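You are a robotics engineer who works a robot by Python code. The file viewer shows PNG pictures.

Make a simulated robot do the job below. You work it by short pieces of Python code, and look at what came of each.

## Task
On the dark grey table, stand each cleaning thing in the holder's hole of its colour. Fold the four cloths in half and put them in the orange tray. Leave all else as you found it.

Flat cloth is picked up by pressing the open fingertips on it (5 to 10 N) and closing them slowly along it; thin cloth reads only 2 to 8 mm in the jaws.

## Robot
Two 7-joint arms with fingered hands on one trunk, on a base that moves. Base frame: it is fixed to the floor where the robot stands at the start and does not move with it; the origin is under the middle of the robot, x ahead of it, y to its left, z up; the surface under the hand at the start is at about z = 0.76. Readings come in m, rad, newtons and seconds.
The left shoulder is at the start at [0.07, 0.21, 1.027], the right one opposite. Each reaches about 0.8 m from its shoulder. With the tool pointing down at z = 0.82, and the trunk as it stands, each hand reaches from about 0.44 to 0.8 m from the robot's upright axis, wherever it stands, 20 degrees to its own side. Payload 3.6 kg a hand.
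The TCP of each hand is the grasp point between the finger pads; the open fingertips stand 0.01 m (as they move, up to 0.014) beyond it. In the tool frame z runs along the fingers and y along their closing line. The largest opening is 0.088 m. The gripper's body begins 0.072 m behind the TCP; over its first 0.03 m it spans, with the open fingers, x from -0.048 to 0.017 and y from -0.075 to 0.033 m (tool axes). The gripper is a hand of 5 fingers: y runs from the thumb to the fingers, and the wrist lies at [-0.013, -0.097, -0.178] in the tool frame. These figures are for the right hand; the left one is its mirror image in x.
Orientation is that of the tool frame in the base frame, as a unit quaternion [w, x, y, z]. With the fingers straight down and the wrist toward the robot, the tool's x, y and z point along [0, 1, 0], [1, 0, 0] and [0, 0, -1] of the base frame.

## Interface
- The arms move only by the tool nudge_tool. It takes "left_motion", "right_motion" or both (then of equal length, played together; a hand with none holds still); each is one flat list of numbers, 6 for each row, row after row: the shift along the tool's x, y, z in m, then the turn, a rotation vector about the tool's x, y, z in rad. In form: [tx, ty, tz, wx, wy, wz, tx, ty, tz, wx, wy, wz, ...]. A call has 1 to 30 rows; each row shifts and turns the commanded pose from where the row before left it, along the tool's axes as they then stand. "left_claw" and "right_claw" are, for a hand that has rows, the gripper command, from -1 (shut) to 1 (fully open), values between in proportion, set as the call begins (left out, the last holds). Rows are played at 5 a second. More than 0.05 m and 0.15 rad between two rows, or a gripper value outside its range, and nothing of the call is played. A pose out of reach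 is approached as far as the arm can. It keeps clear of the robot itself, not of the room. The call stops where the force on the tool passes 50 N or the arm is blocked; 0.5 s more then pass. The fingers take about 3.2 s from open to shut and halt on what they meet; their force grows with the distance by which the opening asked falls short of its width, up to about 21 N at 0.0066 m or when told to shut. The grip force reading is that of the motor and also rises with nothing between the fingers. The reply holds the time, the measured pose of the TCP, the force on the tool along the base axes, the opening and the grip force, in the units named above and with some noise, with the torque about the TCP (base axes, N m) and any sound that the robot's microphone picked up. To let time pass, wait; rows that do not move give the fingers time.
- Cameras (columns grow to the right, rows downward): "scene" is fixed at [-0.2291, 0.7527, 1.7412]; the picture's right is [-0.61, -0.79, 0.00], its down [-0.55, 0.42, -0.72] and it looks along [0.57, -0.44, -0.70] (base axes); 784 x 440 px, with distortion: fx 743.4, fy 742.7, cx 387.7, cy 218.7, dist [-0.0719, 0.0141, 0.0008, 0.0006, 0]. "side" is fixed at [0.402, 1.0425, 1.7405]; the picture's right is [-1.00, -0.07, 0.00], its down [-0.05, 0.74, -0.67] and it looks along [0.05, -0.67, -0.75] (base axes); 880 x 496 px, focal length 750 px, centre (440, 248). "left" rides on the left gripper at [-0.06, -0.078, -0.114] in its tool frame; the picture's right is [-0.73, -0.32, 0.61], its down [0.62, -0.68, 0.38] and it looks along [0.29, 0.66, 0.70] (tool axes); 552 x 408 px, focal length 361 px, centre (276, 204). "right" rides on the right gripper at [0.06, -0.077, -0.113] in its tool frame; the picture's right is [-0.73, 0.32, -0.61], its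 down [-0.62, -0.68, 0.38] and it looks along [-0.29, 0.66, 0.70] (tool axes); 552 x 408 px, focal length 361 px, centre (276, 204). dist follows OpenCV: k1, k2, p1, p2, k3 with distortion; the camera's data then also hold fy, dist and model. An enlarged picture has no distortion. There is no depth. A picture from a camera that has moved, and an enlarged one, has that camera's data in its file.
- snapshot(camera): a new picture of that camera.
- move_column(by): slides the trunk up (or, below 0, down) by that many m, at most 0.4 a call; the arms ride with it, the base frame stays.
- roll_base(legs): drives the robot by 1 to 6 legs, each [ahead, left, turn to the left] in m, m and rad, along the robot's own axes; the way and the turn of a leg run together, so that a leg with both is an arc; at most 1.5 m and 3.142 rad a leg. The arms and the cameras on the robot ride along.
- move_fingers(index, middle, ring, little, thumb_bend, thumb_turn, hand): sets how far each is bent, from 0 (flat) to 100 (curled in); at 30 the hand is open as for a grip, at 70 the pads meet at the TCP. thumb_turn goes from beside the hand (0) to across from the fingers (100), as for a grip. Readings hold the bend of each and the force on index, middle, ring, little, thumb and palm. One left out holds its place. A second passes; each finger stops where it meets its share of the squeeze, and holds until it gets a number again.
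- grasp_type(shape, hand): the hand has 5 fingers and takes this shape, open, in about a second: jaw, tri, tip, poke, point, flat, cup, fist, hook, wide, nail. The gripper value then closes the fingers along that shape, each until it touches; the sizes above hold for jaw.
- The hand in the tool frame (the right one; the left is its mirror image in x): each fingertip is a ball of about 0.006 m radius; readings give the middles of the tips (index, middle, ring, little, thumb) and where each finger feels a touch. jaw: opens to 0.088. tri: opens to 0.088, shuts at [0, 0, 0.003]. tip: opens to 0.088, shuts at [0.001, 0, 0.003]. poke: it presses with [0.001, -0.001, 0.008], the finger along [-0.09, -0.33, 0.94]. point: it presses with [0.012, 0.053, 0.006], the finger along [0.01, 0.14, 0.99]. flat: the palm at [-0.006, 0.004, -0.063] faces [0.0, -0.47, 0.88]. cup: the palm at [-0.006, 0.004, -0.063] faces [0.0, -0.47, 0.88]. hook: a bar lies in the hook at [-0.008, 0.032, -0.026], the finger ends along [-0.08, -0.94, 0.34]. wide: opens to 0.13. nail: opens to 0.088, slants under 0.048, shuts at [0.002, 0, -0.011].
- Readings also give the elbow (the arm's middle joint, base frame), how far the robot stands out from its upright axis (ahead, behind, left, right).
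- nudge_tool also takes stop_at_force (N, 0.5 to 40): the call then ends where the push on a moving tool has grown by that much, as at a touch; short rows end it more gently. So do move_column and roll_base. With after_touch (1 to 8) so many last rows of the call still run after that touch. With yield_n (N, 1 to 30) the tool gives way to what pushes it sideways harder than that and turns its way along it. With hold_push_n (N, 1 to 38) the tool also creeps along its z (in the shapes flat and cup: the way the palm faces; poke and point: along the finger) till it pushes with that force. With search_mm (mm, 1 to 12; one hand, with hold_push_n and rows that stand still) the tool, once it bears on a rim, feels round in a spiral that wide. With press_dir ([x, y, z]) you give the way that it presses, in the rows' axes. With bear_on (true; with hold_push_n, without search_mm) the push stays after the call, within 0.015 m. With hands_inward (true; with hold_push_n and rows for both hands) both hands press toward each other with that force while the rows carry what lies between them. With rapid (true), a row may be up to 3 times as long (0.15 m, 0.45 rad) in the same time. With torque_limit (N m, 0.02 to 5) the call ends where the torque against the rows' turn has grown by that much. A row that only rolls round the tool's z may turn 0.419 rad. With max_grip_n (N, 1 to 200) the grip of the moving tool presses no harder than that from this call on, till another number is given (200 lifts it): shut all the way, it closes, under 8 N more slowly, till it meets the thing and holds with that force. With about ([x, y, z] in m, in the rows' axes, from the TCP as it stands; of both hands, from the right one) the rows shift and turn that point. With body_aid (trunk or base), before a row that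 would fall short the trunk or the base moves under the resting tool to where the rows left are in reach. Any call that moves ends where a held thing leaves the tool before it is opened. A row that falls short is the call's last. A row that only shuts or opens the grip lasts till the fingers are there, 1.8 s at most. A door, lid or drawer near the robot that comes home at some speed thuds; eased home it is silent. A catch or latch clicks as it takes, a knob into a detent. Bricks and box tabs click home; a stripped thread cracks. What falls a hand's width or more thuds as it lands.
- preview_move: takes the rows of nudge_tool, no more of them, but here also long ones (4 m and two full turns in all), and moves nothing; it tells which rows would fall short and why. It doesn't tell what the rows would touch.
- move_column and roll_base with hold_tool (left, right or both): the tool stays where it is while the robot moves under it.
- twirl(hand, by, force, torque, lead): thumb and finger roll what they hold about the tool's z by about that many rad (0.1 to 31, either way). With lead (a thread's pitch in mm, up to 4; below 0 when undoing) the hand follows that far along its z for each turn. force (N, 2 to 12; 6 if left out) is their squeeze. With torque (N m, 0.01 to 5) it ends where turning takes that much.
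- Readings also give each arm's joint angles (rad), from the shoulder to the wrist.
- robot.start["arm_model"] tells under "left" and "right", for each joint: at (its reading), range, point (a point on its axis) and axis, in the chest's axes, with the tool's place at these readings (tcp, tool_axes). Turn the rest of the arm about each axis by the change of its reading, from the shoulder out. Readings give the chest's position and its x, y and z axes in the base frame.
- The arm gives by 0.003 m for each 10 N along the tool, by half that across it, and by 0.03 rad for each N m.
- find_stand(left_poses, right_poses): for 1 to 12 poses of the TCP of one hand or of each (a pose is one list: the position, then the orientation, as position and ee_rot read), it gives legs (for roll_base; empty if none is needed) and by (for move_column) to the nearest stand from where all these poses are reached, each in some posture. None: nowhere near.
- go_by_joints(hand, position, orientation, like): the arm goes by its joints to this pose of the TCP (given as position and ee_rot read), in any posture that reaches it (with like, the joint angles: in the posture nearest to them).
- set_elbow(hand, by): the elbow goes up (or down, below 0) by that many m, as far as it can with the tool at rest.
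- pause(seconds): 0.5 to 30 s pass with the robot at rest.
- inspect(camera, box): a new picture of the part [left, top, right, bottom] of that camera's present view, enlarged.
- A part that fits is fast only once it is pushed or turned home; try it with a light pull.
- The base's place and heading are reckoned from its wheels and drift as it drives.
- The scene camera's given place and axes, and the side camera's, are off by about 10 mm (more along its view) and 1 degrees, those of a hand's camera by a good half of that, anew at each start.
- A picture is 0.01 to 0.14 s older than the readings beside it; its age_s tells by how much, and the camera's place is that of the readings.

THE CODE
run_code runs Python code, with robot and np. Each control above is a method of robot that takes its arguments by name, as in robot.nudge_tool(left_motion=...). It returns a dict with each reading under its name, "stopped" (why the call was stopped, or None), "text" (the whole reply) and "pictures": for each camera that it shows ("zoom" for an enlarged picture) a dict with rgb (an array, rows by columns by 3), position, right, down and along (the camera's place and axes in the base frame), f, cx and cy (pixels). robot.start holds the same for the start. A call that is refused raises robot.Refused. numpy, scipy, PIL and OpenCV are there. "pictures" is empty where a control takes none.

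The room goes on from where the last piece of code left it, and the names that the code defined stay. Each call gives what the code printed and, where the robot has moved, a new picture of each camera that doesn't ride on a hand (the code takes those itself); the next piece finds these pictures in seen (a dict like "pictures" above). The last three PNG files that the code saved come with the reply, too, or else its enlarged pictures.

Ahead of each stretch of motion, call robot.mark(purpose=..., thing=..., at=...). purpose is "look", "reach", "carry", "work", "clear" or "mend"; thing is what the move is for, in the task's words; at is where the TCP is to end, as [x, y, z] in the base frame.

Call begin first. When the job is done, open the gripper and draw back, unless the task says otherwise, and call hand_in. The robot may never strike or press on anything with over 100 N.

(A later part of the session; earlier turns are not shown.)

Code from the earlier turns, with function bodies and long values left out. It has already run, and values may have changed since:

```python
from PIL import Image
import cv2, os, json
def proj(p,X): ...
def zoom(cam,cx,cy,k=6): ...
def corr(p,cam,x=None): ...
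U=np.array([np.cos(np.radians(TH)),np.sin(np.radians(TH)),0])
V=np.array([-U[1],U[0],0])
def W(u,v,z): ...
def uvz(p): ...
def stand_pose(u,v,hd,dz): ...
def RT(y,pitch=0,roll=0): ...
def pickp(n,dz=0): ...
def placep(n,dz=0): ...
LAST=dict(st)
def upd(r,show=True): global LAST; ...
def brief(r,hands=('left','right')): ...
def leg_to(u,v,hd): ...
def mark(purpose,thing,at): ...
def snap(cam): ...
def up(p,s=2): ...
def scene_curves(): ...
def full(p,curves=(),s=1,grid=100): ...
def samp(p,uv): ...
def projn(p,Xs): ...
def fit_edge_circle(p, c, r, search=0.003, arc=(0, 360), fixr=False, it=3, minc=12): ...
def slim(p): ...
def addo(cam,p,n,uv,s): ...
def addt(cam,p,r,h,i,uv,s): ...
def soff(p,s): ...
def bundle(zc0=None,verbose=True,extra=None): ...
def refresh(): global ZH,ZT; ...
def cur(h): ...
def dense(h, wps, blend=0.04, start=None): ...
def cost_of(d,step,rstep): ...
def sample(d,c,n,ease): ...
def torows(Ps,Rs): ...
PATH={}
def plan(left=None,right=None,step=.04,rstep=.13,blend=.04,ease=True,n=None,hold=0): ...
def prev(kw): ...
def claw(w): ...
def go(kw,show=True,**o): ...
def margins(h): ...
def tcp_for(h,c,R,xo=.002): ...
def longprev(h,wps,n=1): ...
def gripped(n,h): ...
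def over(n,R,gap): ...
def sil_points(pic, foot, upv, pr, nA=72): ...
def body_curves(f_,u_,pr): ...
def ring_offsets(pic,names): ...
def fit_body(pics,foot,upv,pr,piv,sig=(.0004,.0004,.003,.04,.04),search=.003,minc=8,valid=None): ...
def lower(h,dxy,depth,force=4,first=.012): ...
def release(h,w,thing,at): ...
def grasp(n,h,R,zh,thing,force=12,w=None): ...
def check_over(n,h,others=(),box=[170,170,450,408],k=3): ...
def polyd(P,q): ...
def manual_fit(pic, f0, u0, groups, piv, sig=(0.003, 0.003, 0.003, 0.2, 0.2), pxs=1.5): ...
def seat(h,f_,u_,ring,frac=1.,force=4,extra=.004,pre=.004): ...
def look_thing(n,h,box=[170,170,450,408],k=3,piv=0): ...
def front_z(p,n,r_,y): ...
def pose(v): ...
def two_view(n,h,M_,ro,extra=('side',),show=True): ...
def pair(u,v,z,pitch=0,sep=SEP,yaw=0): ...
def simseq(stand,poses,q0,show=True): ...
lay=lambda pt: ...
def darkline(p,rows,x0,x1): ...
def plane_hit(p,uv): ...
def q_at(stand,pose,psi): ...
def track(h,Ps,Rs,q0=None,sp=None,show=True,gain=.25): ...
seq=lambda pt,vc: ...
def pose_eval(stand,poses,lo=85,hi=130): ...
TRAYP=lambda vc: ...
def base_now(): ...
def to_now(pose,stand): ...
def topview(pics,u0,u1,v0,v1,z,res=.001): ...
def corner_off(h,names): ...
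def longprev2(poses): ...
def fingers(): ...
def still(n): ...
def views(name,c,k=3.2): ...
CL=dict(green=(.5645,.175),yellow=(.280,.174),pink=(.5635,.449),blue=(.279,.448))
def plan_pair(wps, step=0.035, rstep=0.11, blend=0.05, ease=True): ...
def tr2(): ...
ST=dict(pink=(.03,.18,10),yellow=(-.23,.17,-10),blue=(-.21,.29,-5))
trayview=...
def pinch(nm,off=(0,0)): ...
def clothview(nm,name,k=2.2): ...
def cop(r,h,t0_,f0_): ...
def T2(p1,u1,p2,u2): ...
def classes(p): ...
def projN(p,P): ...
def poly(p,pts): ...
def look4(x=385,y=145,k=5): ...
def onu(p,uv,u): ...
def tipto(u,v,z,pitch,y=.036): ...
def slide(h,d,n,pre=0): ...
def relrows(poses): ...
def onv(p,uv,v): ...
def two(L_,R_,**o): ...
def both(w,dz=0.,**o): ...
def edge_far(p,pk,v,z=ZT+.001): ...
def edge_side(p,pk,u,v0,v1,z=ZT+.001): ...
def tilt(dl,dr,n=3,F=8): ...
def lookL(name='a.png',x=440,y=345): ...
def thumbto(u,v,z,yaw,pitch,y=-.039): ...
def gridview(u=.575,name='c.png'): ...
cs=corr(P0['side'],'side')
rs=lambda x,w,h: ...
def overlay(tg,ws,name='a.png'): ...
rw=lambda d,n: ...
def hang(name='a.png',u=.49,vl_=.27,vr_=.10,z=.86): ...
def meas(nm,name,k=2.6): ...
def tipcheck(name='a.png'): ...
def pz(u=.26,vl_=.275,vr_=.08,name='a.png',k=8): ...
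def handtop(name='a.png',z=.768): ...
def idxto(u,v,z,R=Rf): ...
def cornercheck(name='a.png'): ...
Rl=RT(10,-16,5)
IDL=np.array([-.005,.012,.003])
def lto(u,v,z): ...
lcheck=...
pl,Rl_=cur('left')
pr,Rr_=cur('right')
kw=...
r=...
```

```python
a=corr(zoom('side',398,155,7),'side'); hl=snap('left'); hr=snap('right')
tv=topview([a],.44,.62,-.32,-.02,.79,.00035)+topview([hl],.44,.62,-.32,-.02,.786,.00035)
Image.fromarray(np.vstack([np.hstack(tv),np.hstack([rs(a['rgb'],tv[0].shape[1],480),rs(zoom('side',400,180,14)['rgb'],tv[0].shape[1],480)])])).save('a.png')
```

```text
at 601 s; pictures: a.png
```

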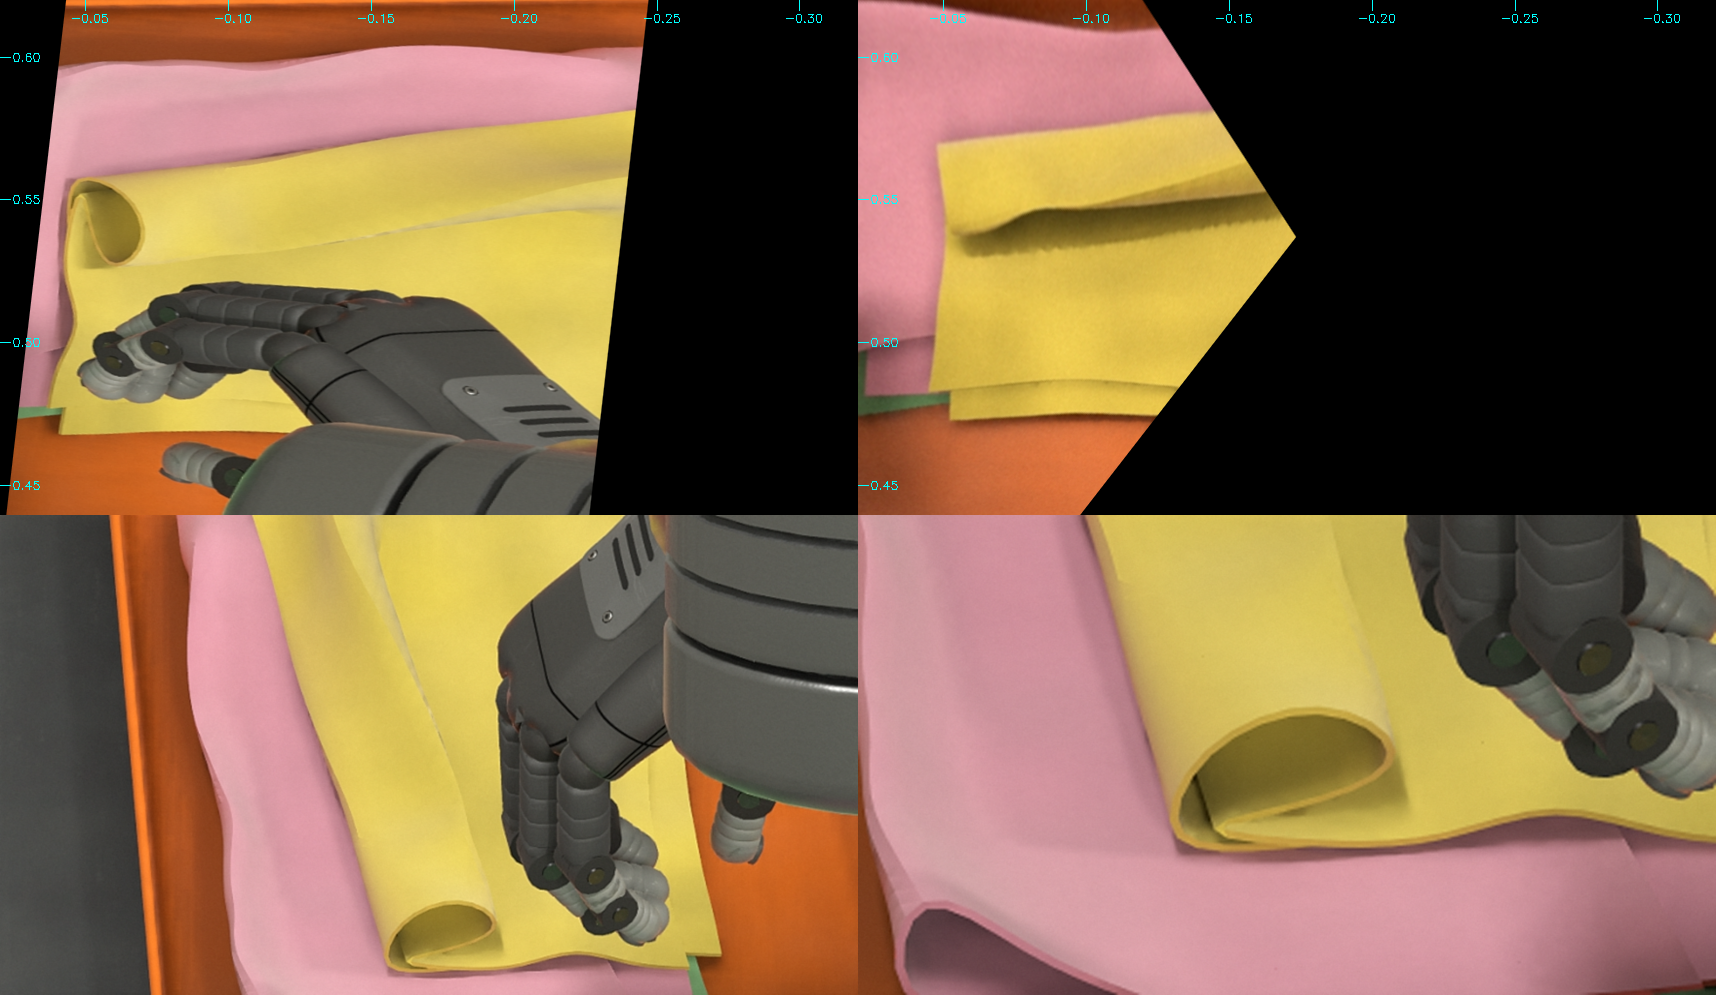

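```python
Rb=RT(4,-4,0); TB=np.array([.002,.036,.003])
def bto(u,v,z): return (W(u+.0105,v+.009,z)-Rb@TB,Rb)
mark('mend','yellow cloth',bto(.586,-.085,.802)[0])
kw=plan(left=[bto(.508,-.075,.825),bto(.513,-.085,.7865)],n=9)
if prev(kw):
    r=go(kw,left_claw=claw(.06),show=False)
    kw=plan(left=[bto(.533,-.085,.7935),bto(.56,-.083,.798),bto(.586,-.082,.802)],step=.009,blend=.012)
    r=go(kw)
    look4(410,150,4)
```

```text
preview 9 rows: ['every row is in reach']
t 605.2 stopped: None
  > left joints allow a turn about the tool's z of: [1.222, -0.349]
  left uvz [ 0.5612 -0.0773  0.8084] yaw 4.1 tilt 3.7 F [0.1, 0.5, 0.4] w 0.062 g 0.1 q [1.2, -0.15, -1.73, 1.06, 0.7, -1.36, 1.72] elb [0.427 0.208 1.077]
at 605 s; pictures: scene, side, a.png
```

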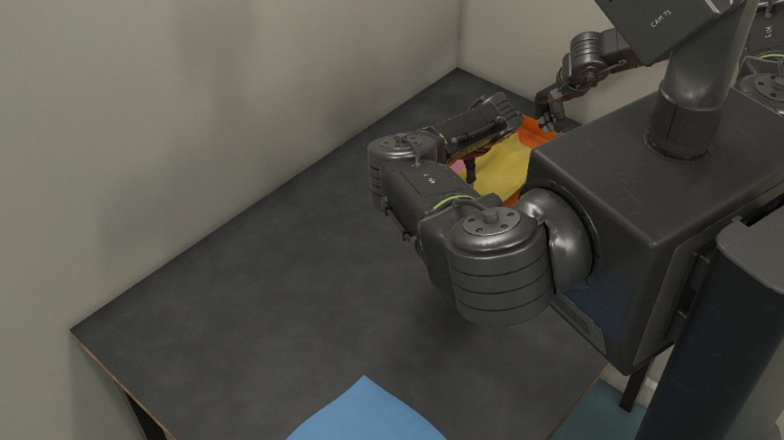

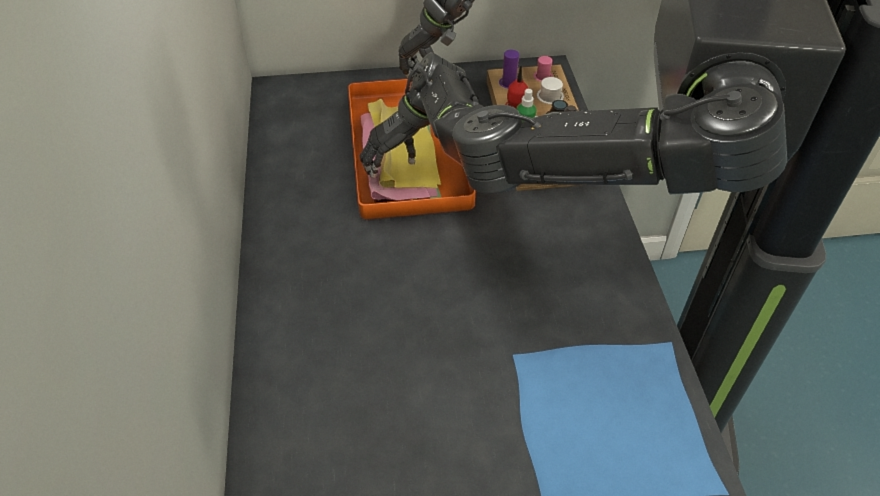

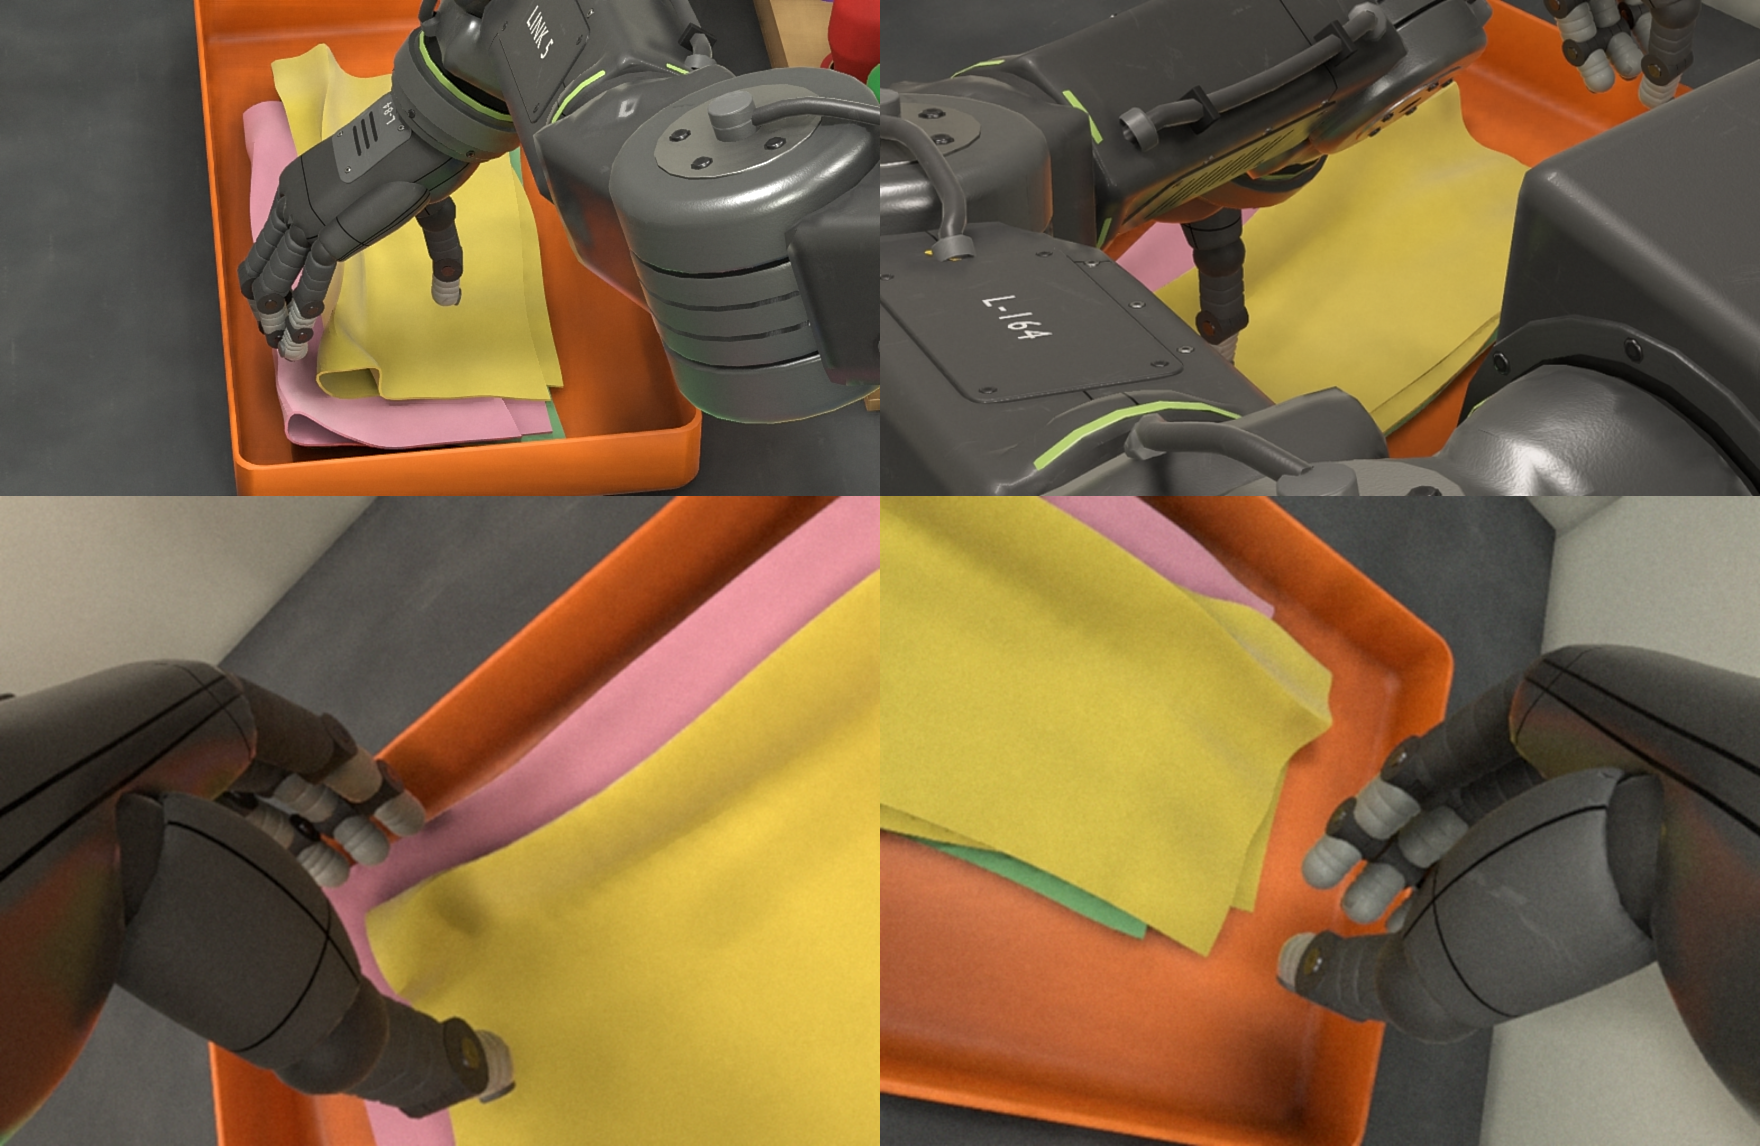

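```python
u,v=CL['blue']; stand=ST['blue']
tg=to_now(pair(u+.004,v,.885,0,sep=.186,yaw=-1.5),stand)
mark('reach','blue cloth',W(u,v,.885))
kw=plan(left=[(W(.562,-.06,.86),RT(2,-4)),tg['left']],right=[(W(.495,-.25,.875),RT(-12,-9,-2)),tg['right']],step=.04)
if prev(kw):
    print('least gap',np.linalg.norm(PATH['left'][0]-PATH['right'][0],axis=1).min())
    r=go(kw,left_claw=claw(.052),right_claw=claw(.052))
    if not r['stopped']:
        r=upd(robot.roll_base(legs=[leg_to(*stand)]))
        trayview('tray.png')
        tipcheck()
```

```text
preview 13 rows: ['every row is in reach']
least gap 0.18600000000000003
t 609.1 stopped: None
  > left joints allow a turn about the tool's z of: [0.524, -2.094]
  > right joints allow a turn about the tool's z of: [0.873, -1.047]
  left uvz [0.5877 0.3282 0.8835] yaw -10.1 tilt 0.2 F [0.6, 0.6, 0.7] w 0.0536 g 0.1 q [1.67, 1.23, -2.14, 2.13, 0.62, -0.9, 1.38] elb [0.363 0.589 1.187]
  right uvz [0.5562 0.1446 0.8862] yaw -10.0 tilt 0.3 F [0.0, -0.6, 0.4] w 0.0523 g 0.1 q [1.57, 0.01, -1.97, 1.64, -2.28, 1.25, -1.32] elb [ 0.383 -0.112  1.18 ]
t 611.6 stopped: None
  left uvz [0.2828 0.542  0.8842] yaw -1.3 tilt 0.3 F [0.4, 0.4, 0.6] w 0.0536 g 0.0 q [1.67, 1.23, -2.14, 2.13, 0.62, -0.9, 1.38] elb [0.021 0.765 1.187]
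  right uvz [0.2802 0.3563 0.887 ] yaw -1.1 tilt 0.2 F [0.5, 0.2, 0.7] w 0.0523 g 0.1 q [1.57, 0.01, -1.97, 1.64, -2.28, 1.26, -1.32] elb [0.149 0.076 1.18 ]
at 612 s; pictures: scene, side, tray.png, a.png
```

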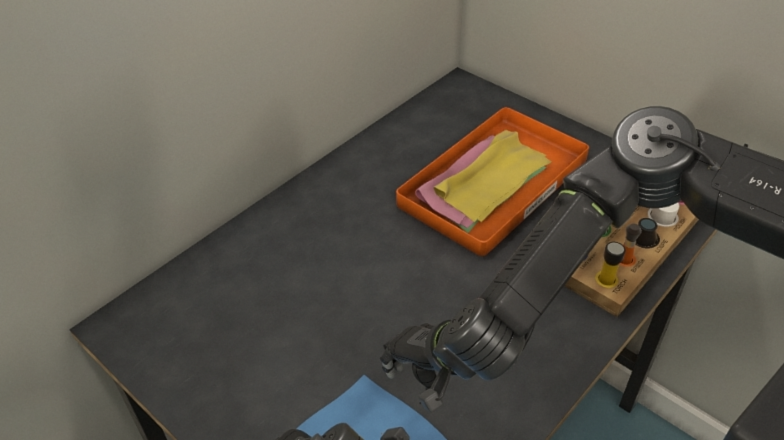

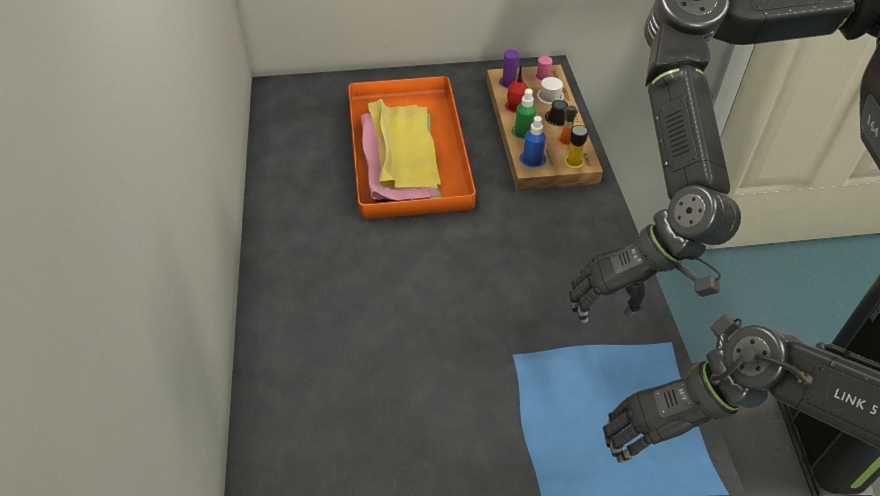

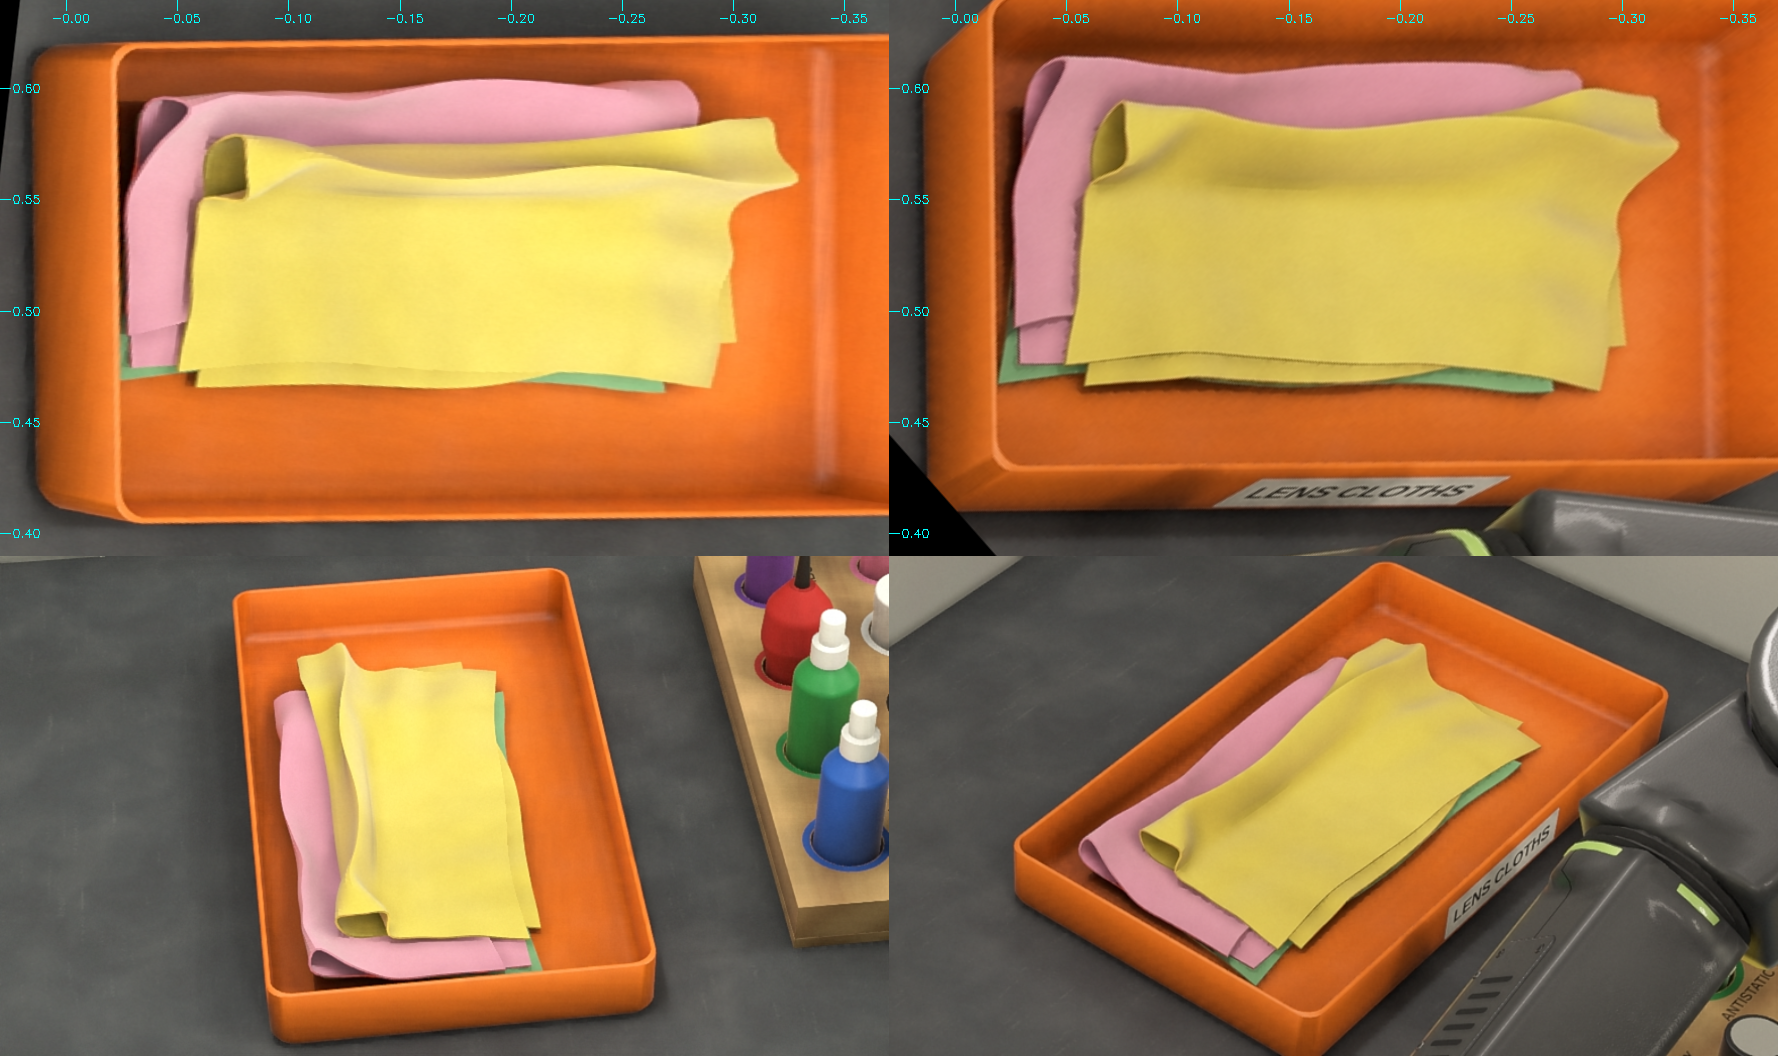

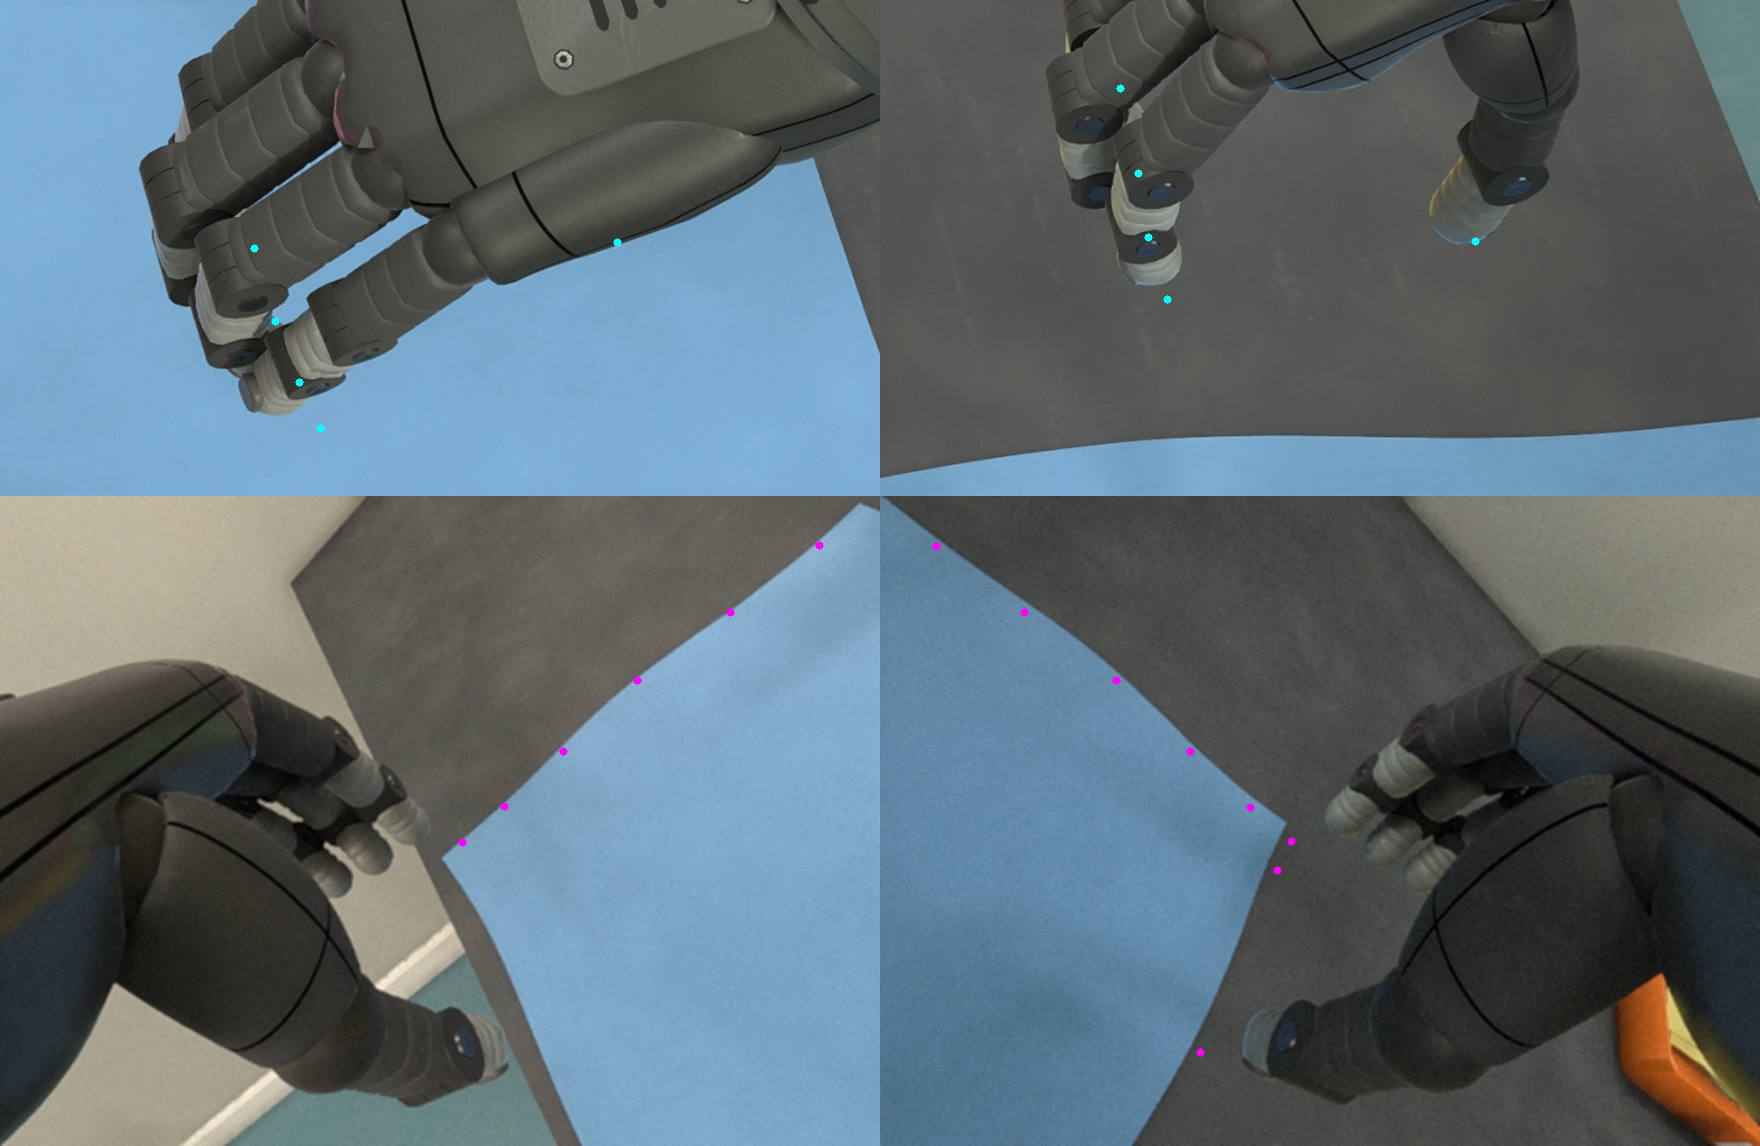

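```python
mark('reach','blue cloth',W(.277,.455,.771))
kw=plan(left=[(W(.2795,.5465,.7745),RT(-1.5,.7))],right=[(W(.275,.3635,.7745),RT(-1.5,.3))],step=.028,hold=1)
if prev(kw):
    r=go(kw,show=False); fingers()
    T0={h:(np.array(r[h+'_torque']),np.array(r[h+'_wrist_force'])) for h in('left','right')}
    mark('work','blue cloth',W(.277,.455,.77))
    r=go(still(7),hold_push_n=7.5); fingers()
    [cop(r,h,*T0[h]) for h in('left','right')]
    clothview('blue','y.png')
```

```text
preview 7 rows: ['every row is in reach']
  left tips [[-0.0051, 0.0318, 0.0043], [0.0099, 0.0321, 0.0026], [0.0224, 0.0316, 0.0008], [0.0005, -0.0332, 0.003]] f [0.0, 0.0, 0.1, 0.1, 0.0, 0.1]
  right tips [[0.0067, 0.0323, 0.0038], [-0.0085, 0.0327, 0.0035], [-0.0229, 0.0319, 0.0013], [-0.0006, -0.0327, 0.003]] f [0.0, 0.0, 0.1, 0.0, 0.0, 0.0]
t 615.5 stopped: None
  > left joints allow a turn about the tool's z of: [5.934, -2.094]
  > right joints allow a turn about the tool's z of: [0.698, -1.047]
  left uvz [0.2807 0.5462 0.7702] yaw -1.1 tilt 0.9 F [0.6, 1.5, 5.8] w 0.0508 g 0.1 q [1.34, 1.08, -2.13, 1.89, 0.25, -0.75, 1.68] elb [0.05  0.74  1.138]
  right uvz [0.2756 0.3635 0.7704] yaw -1.4 tilt 0.2 F [0.3, -0.8, 8.1] w 0.0526 g 0.1 q [1.18, -0.03, -1.92, 1.38, -2.61, 1.22, -1.38] elb [0.123 0.09  1.067]
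  left tips [[-0.0051, 0.0318, 0.0043], [0.009, 0.0321, 0.003], [0.0224, 0.0316, 0.0008], [0.0001, -0.0325, 0.002]] f [0.1, 0.1, 0.0, 0.1, 0.0, 0.0]
  right tips [[0.0047, 0.0313, 0.0037], [-0.0085, 0.0327, 0.0035], [-0.0229, 0.0319, 0.0013], [-0.0006, -0.0327, 0.003]] f [0.0, 0.0, 0.0, 0.1, 0.0, 0.0]
left force [0.5 1.1 4.8] torque [-0.03 -0.08  0.01] centre of pressure along u 0.015
right force [-0.3 -1.   7.1] torque [-0.03 -0.17 -0.04] centre of pressure along u 0.024
at 615 s; pictures: scene, side, y.png
```

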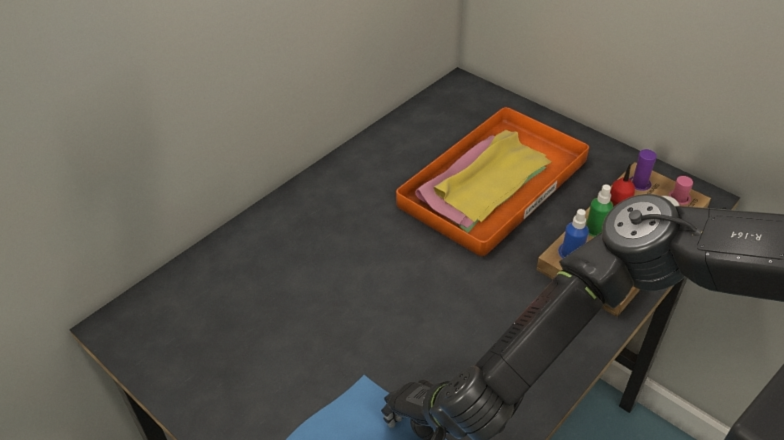

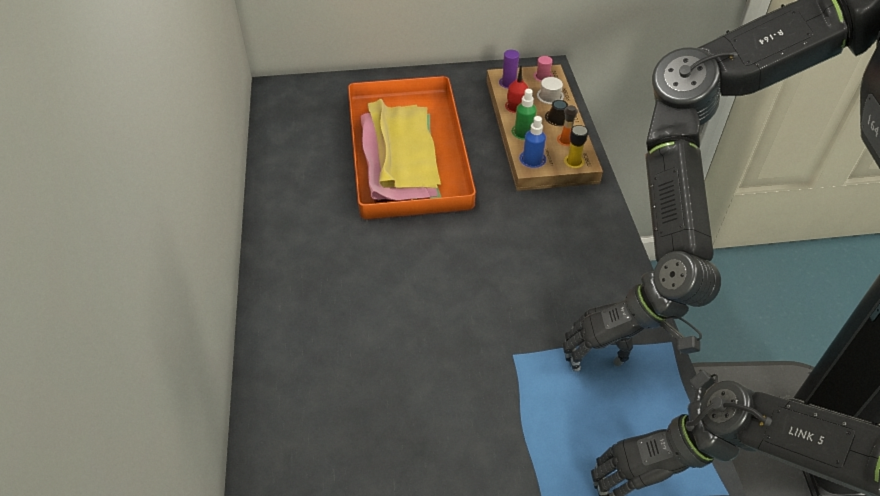

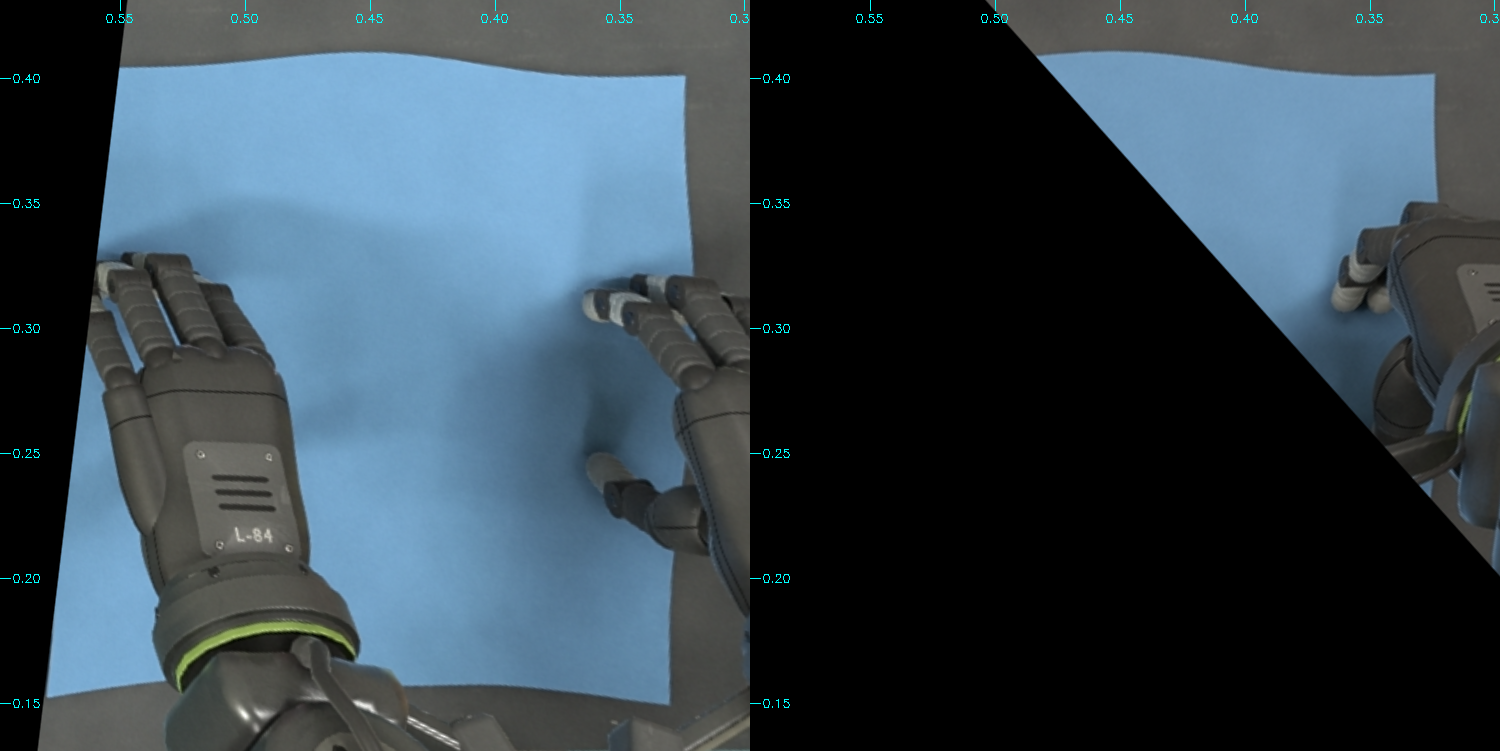

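```python
print(tilt(.55,.75,n=3,F=7.5))
```

```text
t 616.6 stopped: None
  > left joints allow a turn about the tool's z of: [5.934, -2.094]
  > right joints allow a turn about the tool's z of: [0.698, -1.222]
  left uvz [0.2804 0.5456 0.7707] yaw -1.6 tilt 1.1 F [0.1, 1.0, 8.8] w 0.052 g 0.2 q [1.34, 1.09, -2.13, 1.9, 0.24, -0.75, 1.68] elb [0.05  0.742 1.137]
  right uvz [0.2753 0.3629 0.7706] yaw -1.6 tilt 0.9 F [1.0, 0.1, 6.1] w 0.0517 g 0.0 q [1.18, -0.03, -1.93, 1.39, -2.62, 1.23, -1.37] elb [0.123 0.09  1.066]
left force [-0.1  0.7  7.8] torque [-0.04  0.23 -0.04] centre of pressure along u -0.030
right force [ 0.6 -0.2  5.1] torque [ 0.    0.01 -0.02] centre of pressure along u -0.003
[np.float64(-0.02959533884281753), np.float64(-0.0029271592212539665)]
at 617 s; pictures: scene, side
```

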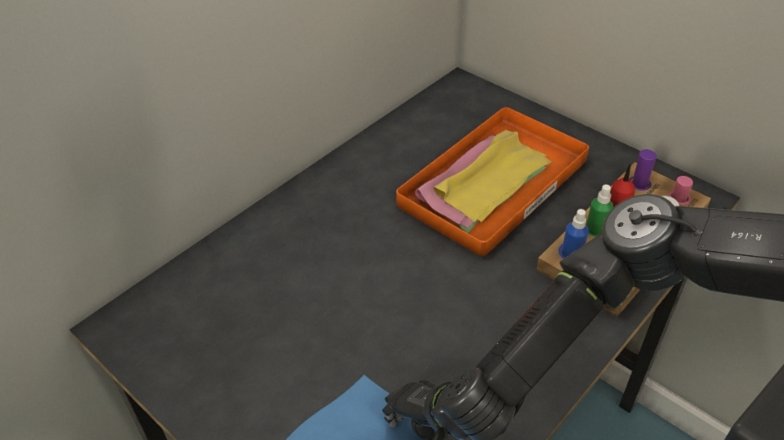

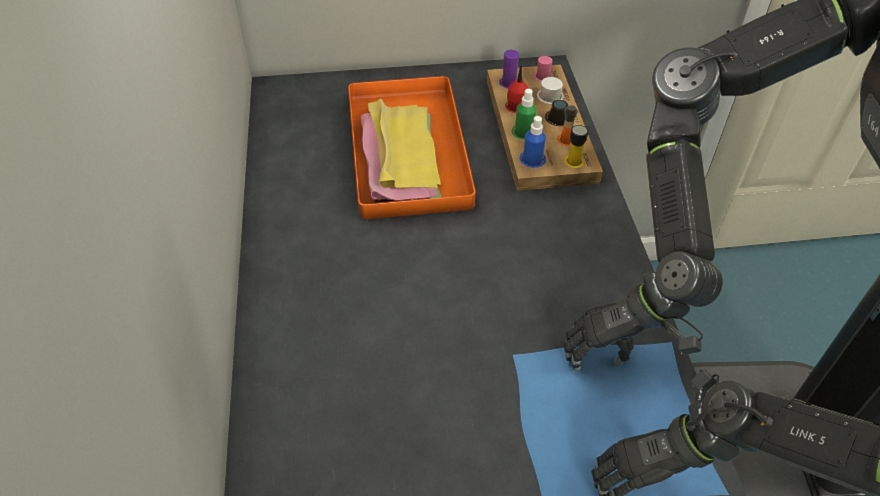

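```python
r=go(dict(left_motion=rw(-.25,4),right_motion=rw(.05,4)),hold_push_n=7.5,left_claw=claw(.026),right_claw=claw(.026),max_grip_n=200); fingers()
[cop(r,h,*T0[h]) for h in('left','right')]
pz(.28,.50,.35)
```

```text
t 618.2 stopped: None
  > left joints allow a turn about the tool's z of: [5.934, -2.094]
  > right joints allow a turn about the tool's z of: [0.698, -1.222]
  left uvz [0.2808 0.5458 0.7694] yaw -1.6 tilt 1.4 F [1.8, 0.4, 7.4] w 0.0152 g 1.6 q [1.33, 1.09, -2.13, 1.89, 0.23, -0.74, 1.68] elb [0.049 0.742 1.136]
  right uvz [0.2757 0.3629 0.7694] yaw -1.6 tilt 1.2 F [1.4, -0.1, 5.9] w 0.015 g 1.6 q [1.18, -0.03, -1.93, 1.39, -2.63, 1.23, -1.36] elb [0.122 0.09  1.066]
  left tips [[-0.0048, 0.0105, 0.0022], [0.0096, 0.0114, 0.0023], [0.0224, 0.0092, 0.0005], [0.0002, -0.0079, 0.0014]] f [0.0, 0.1, 0.1, 0.1, 0.0, 0.0]
  right tips [[0.0048, 0.0104, 0.0018], [-0.0087, 0.0132, 0.002], [-0.0227, 0.0083, -0.0002], [-0.0005, -0.0075, 0.0014]] f [0.0, 0.0, 0.0, 0.0, 0.0, 0.0]
left force [ 1.5 -0.2  6.4] torque [-0.05 -0.07 -0.03] centre of pressure along u 0.009
right force [ 0.9 -0.5  4.9] torque [-0.01 -0.13 -0.02] centre of pressure along u 0.025
at 619 s; pictures: scene, side, a.png
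```

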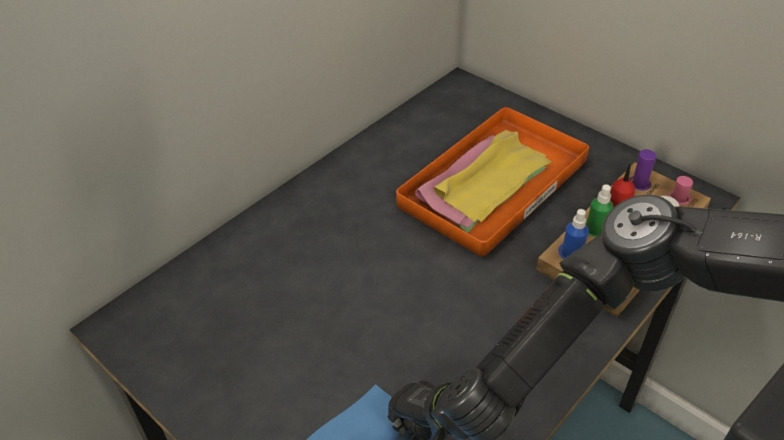

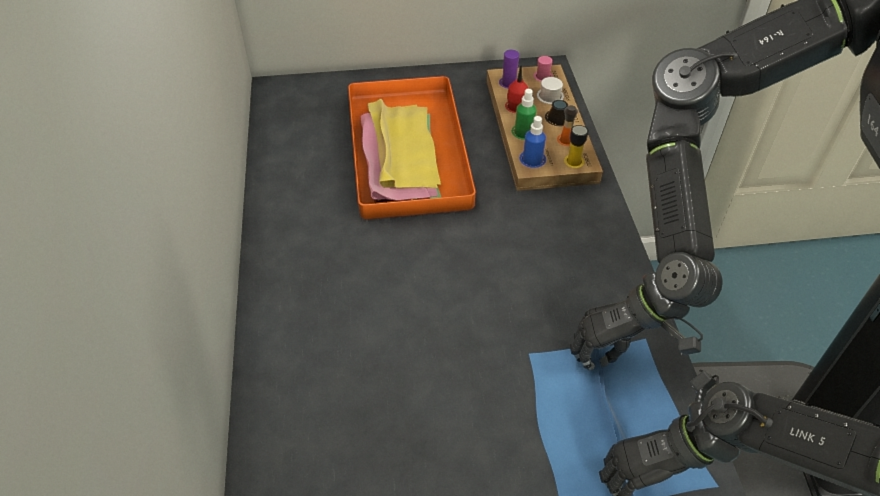

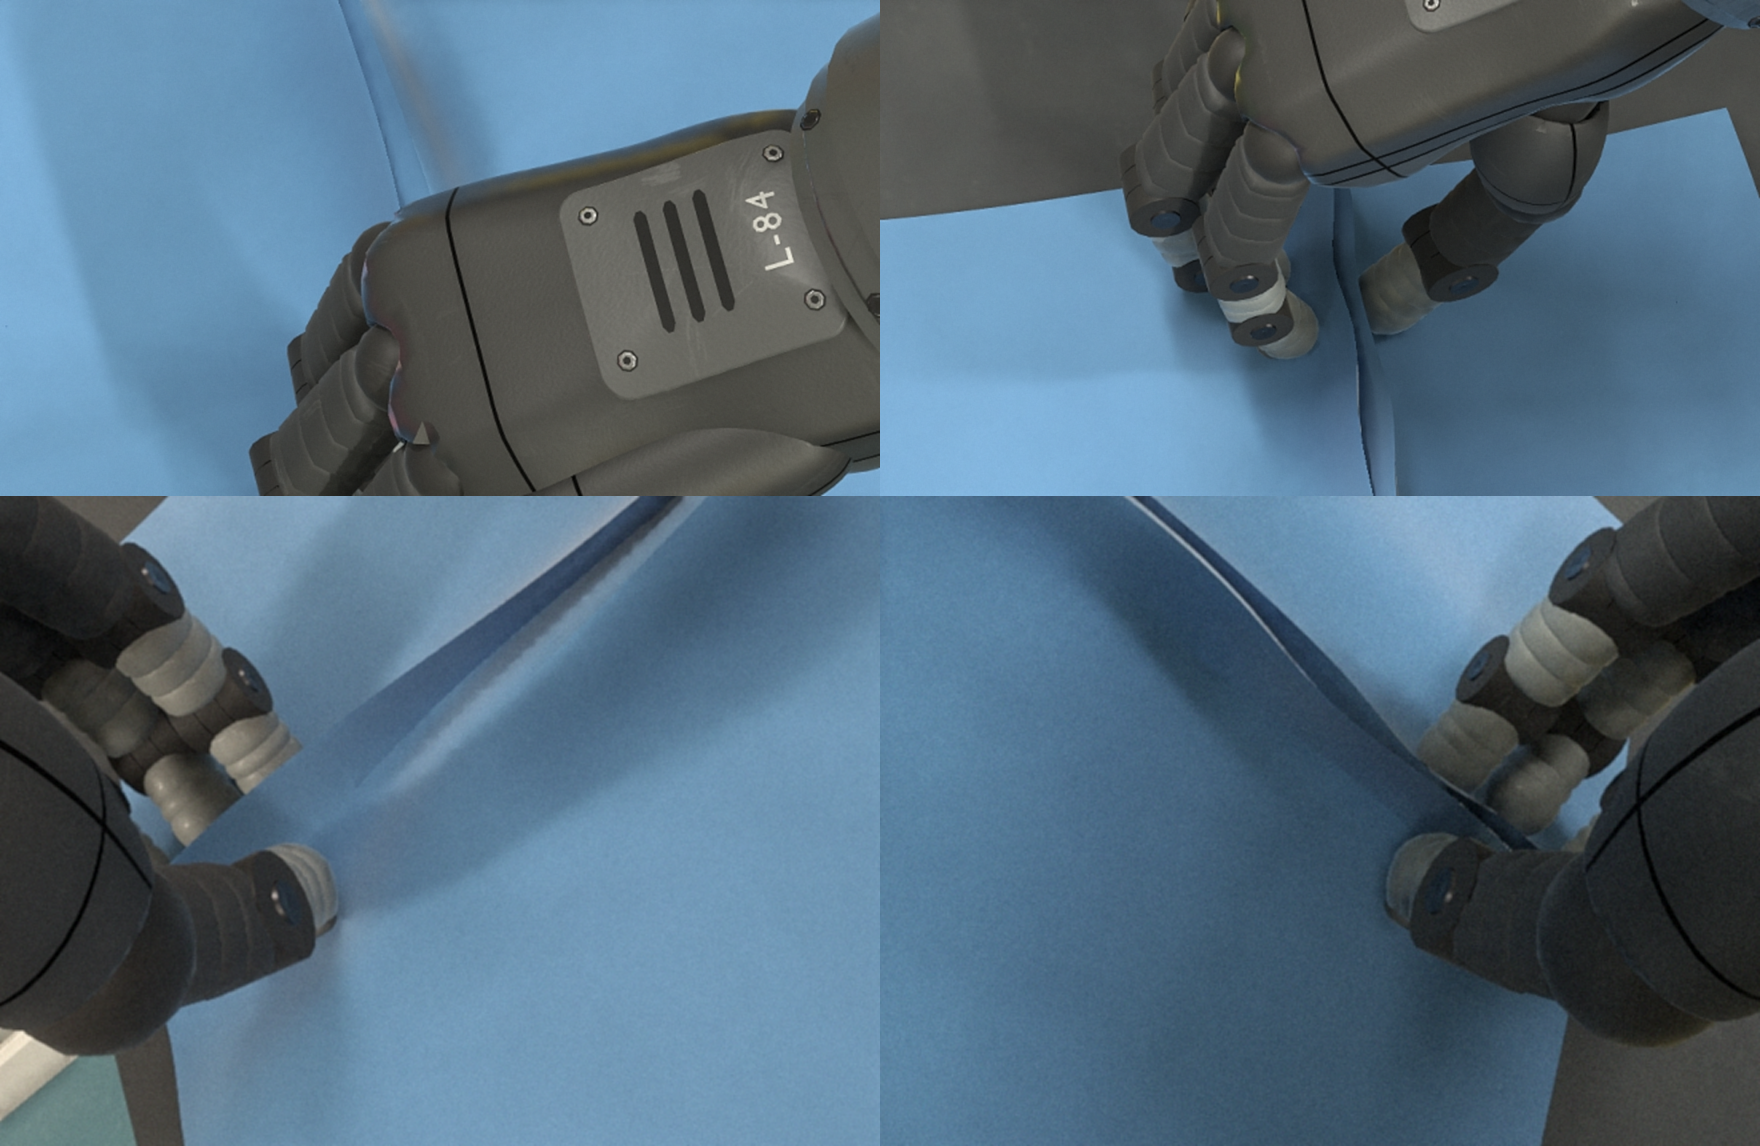

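```python
clothview('blue','y.png')
uv=proj(cs,W(.275,.33,.775)); a=zoom('side',uv[0],uv[1],12)['rgb']
uv=proj(cs,W(.275,.43,.775)); b=zoom('side',uv[0],uv[1],12)['rgb']
Image.fromarray(np.vstack([np.hstack([a,b]),np.hstack([rs(snap(h)['rgb'],880,650) for h in('left','right')])])).save('a.png')
```

```text
at 619 s; pictures: y.png, a.png
```

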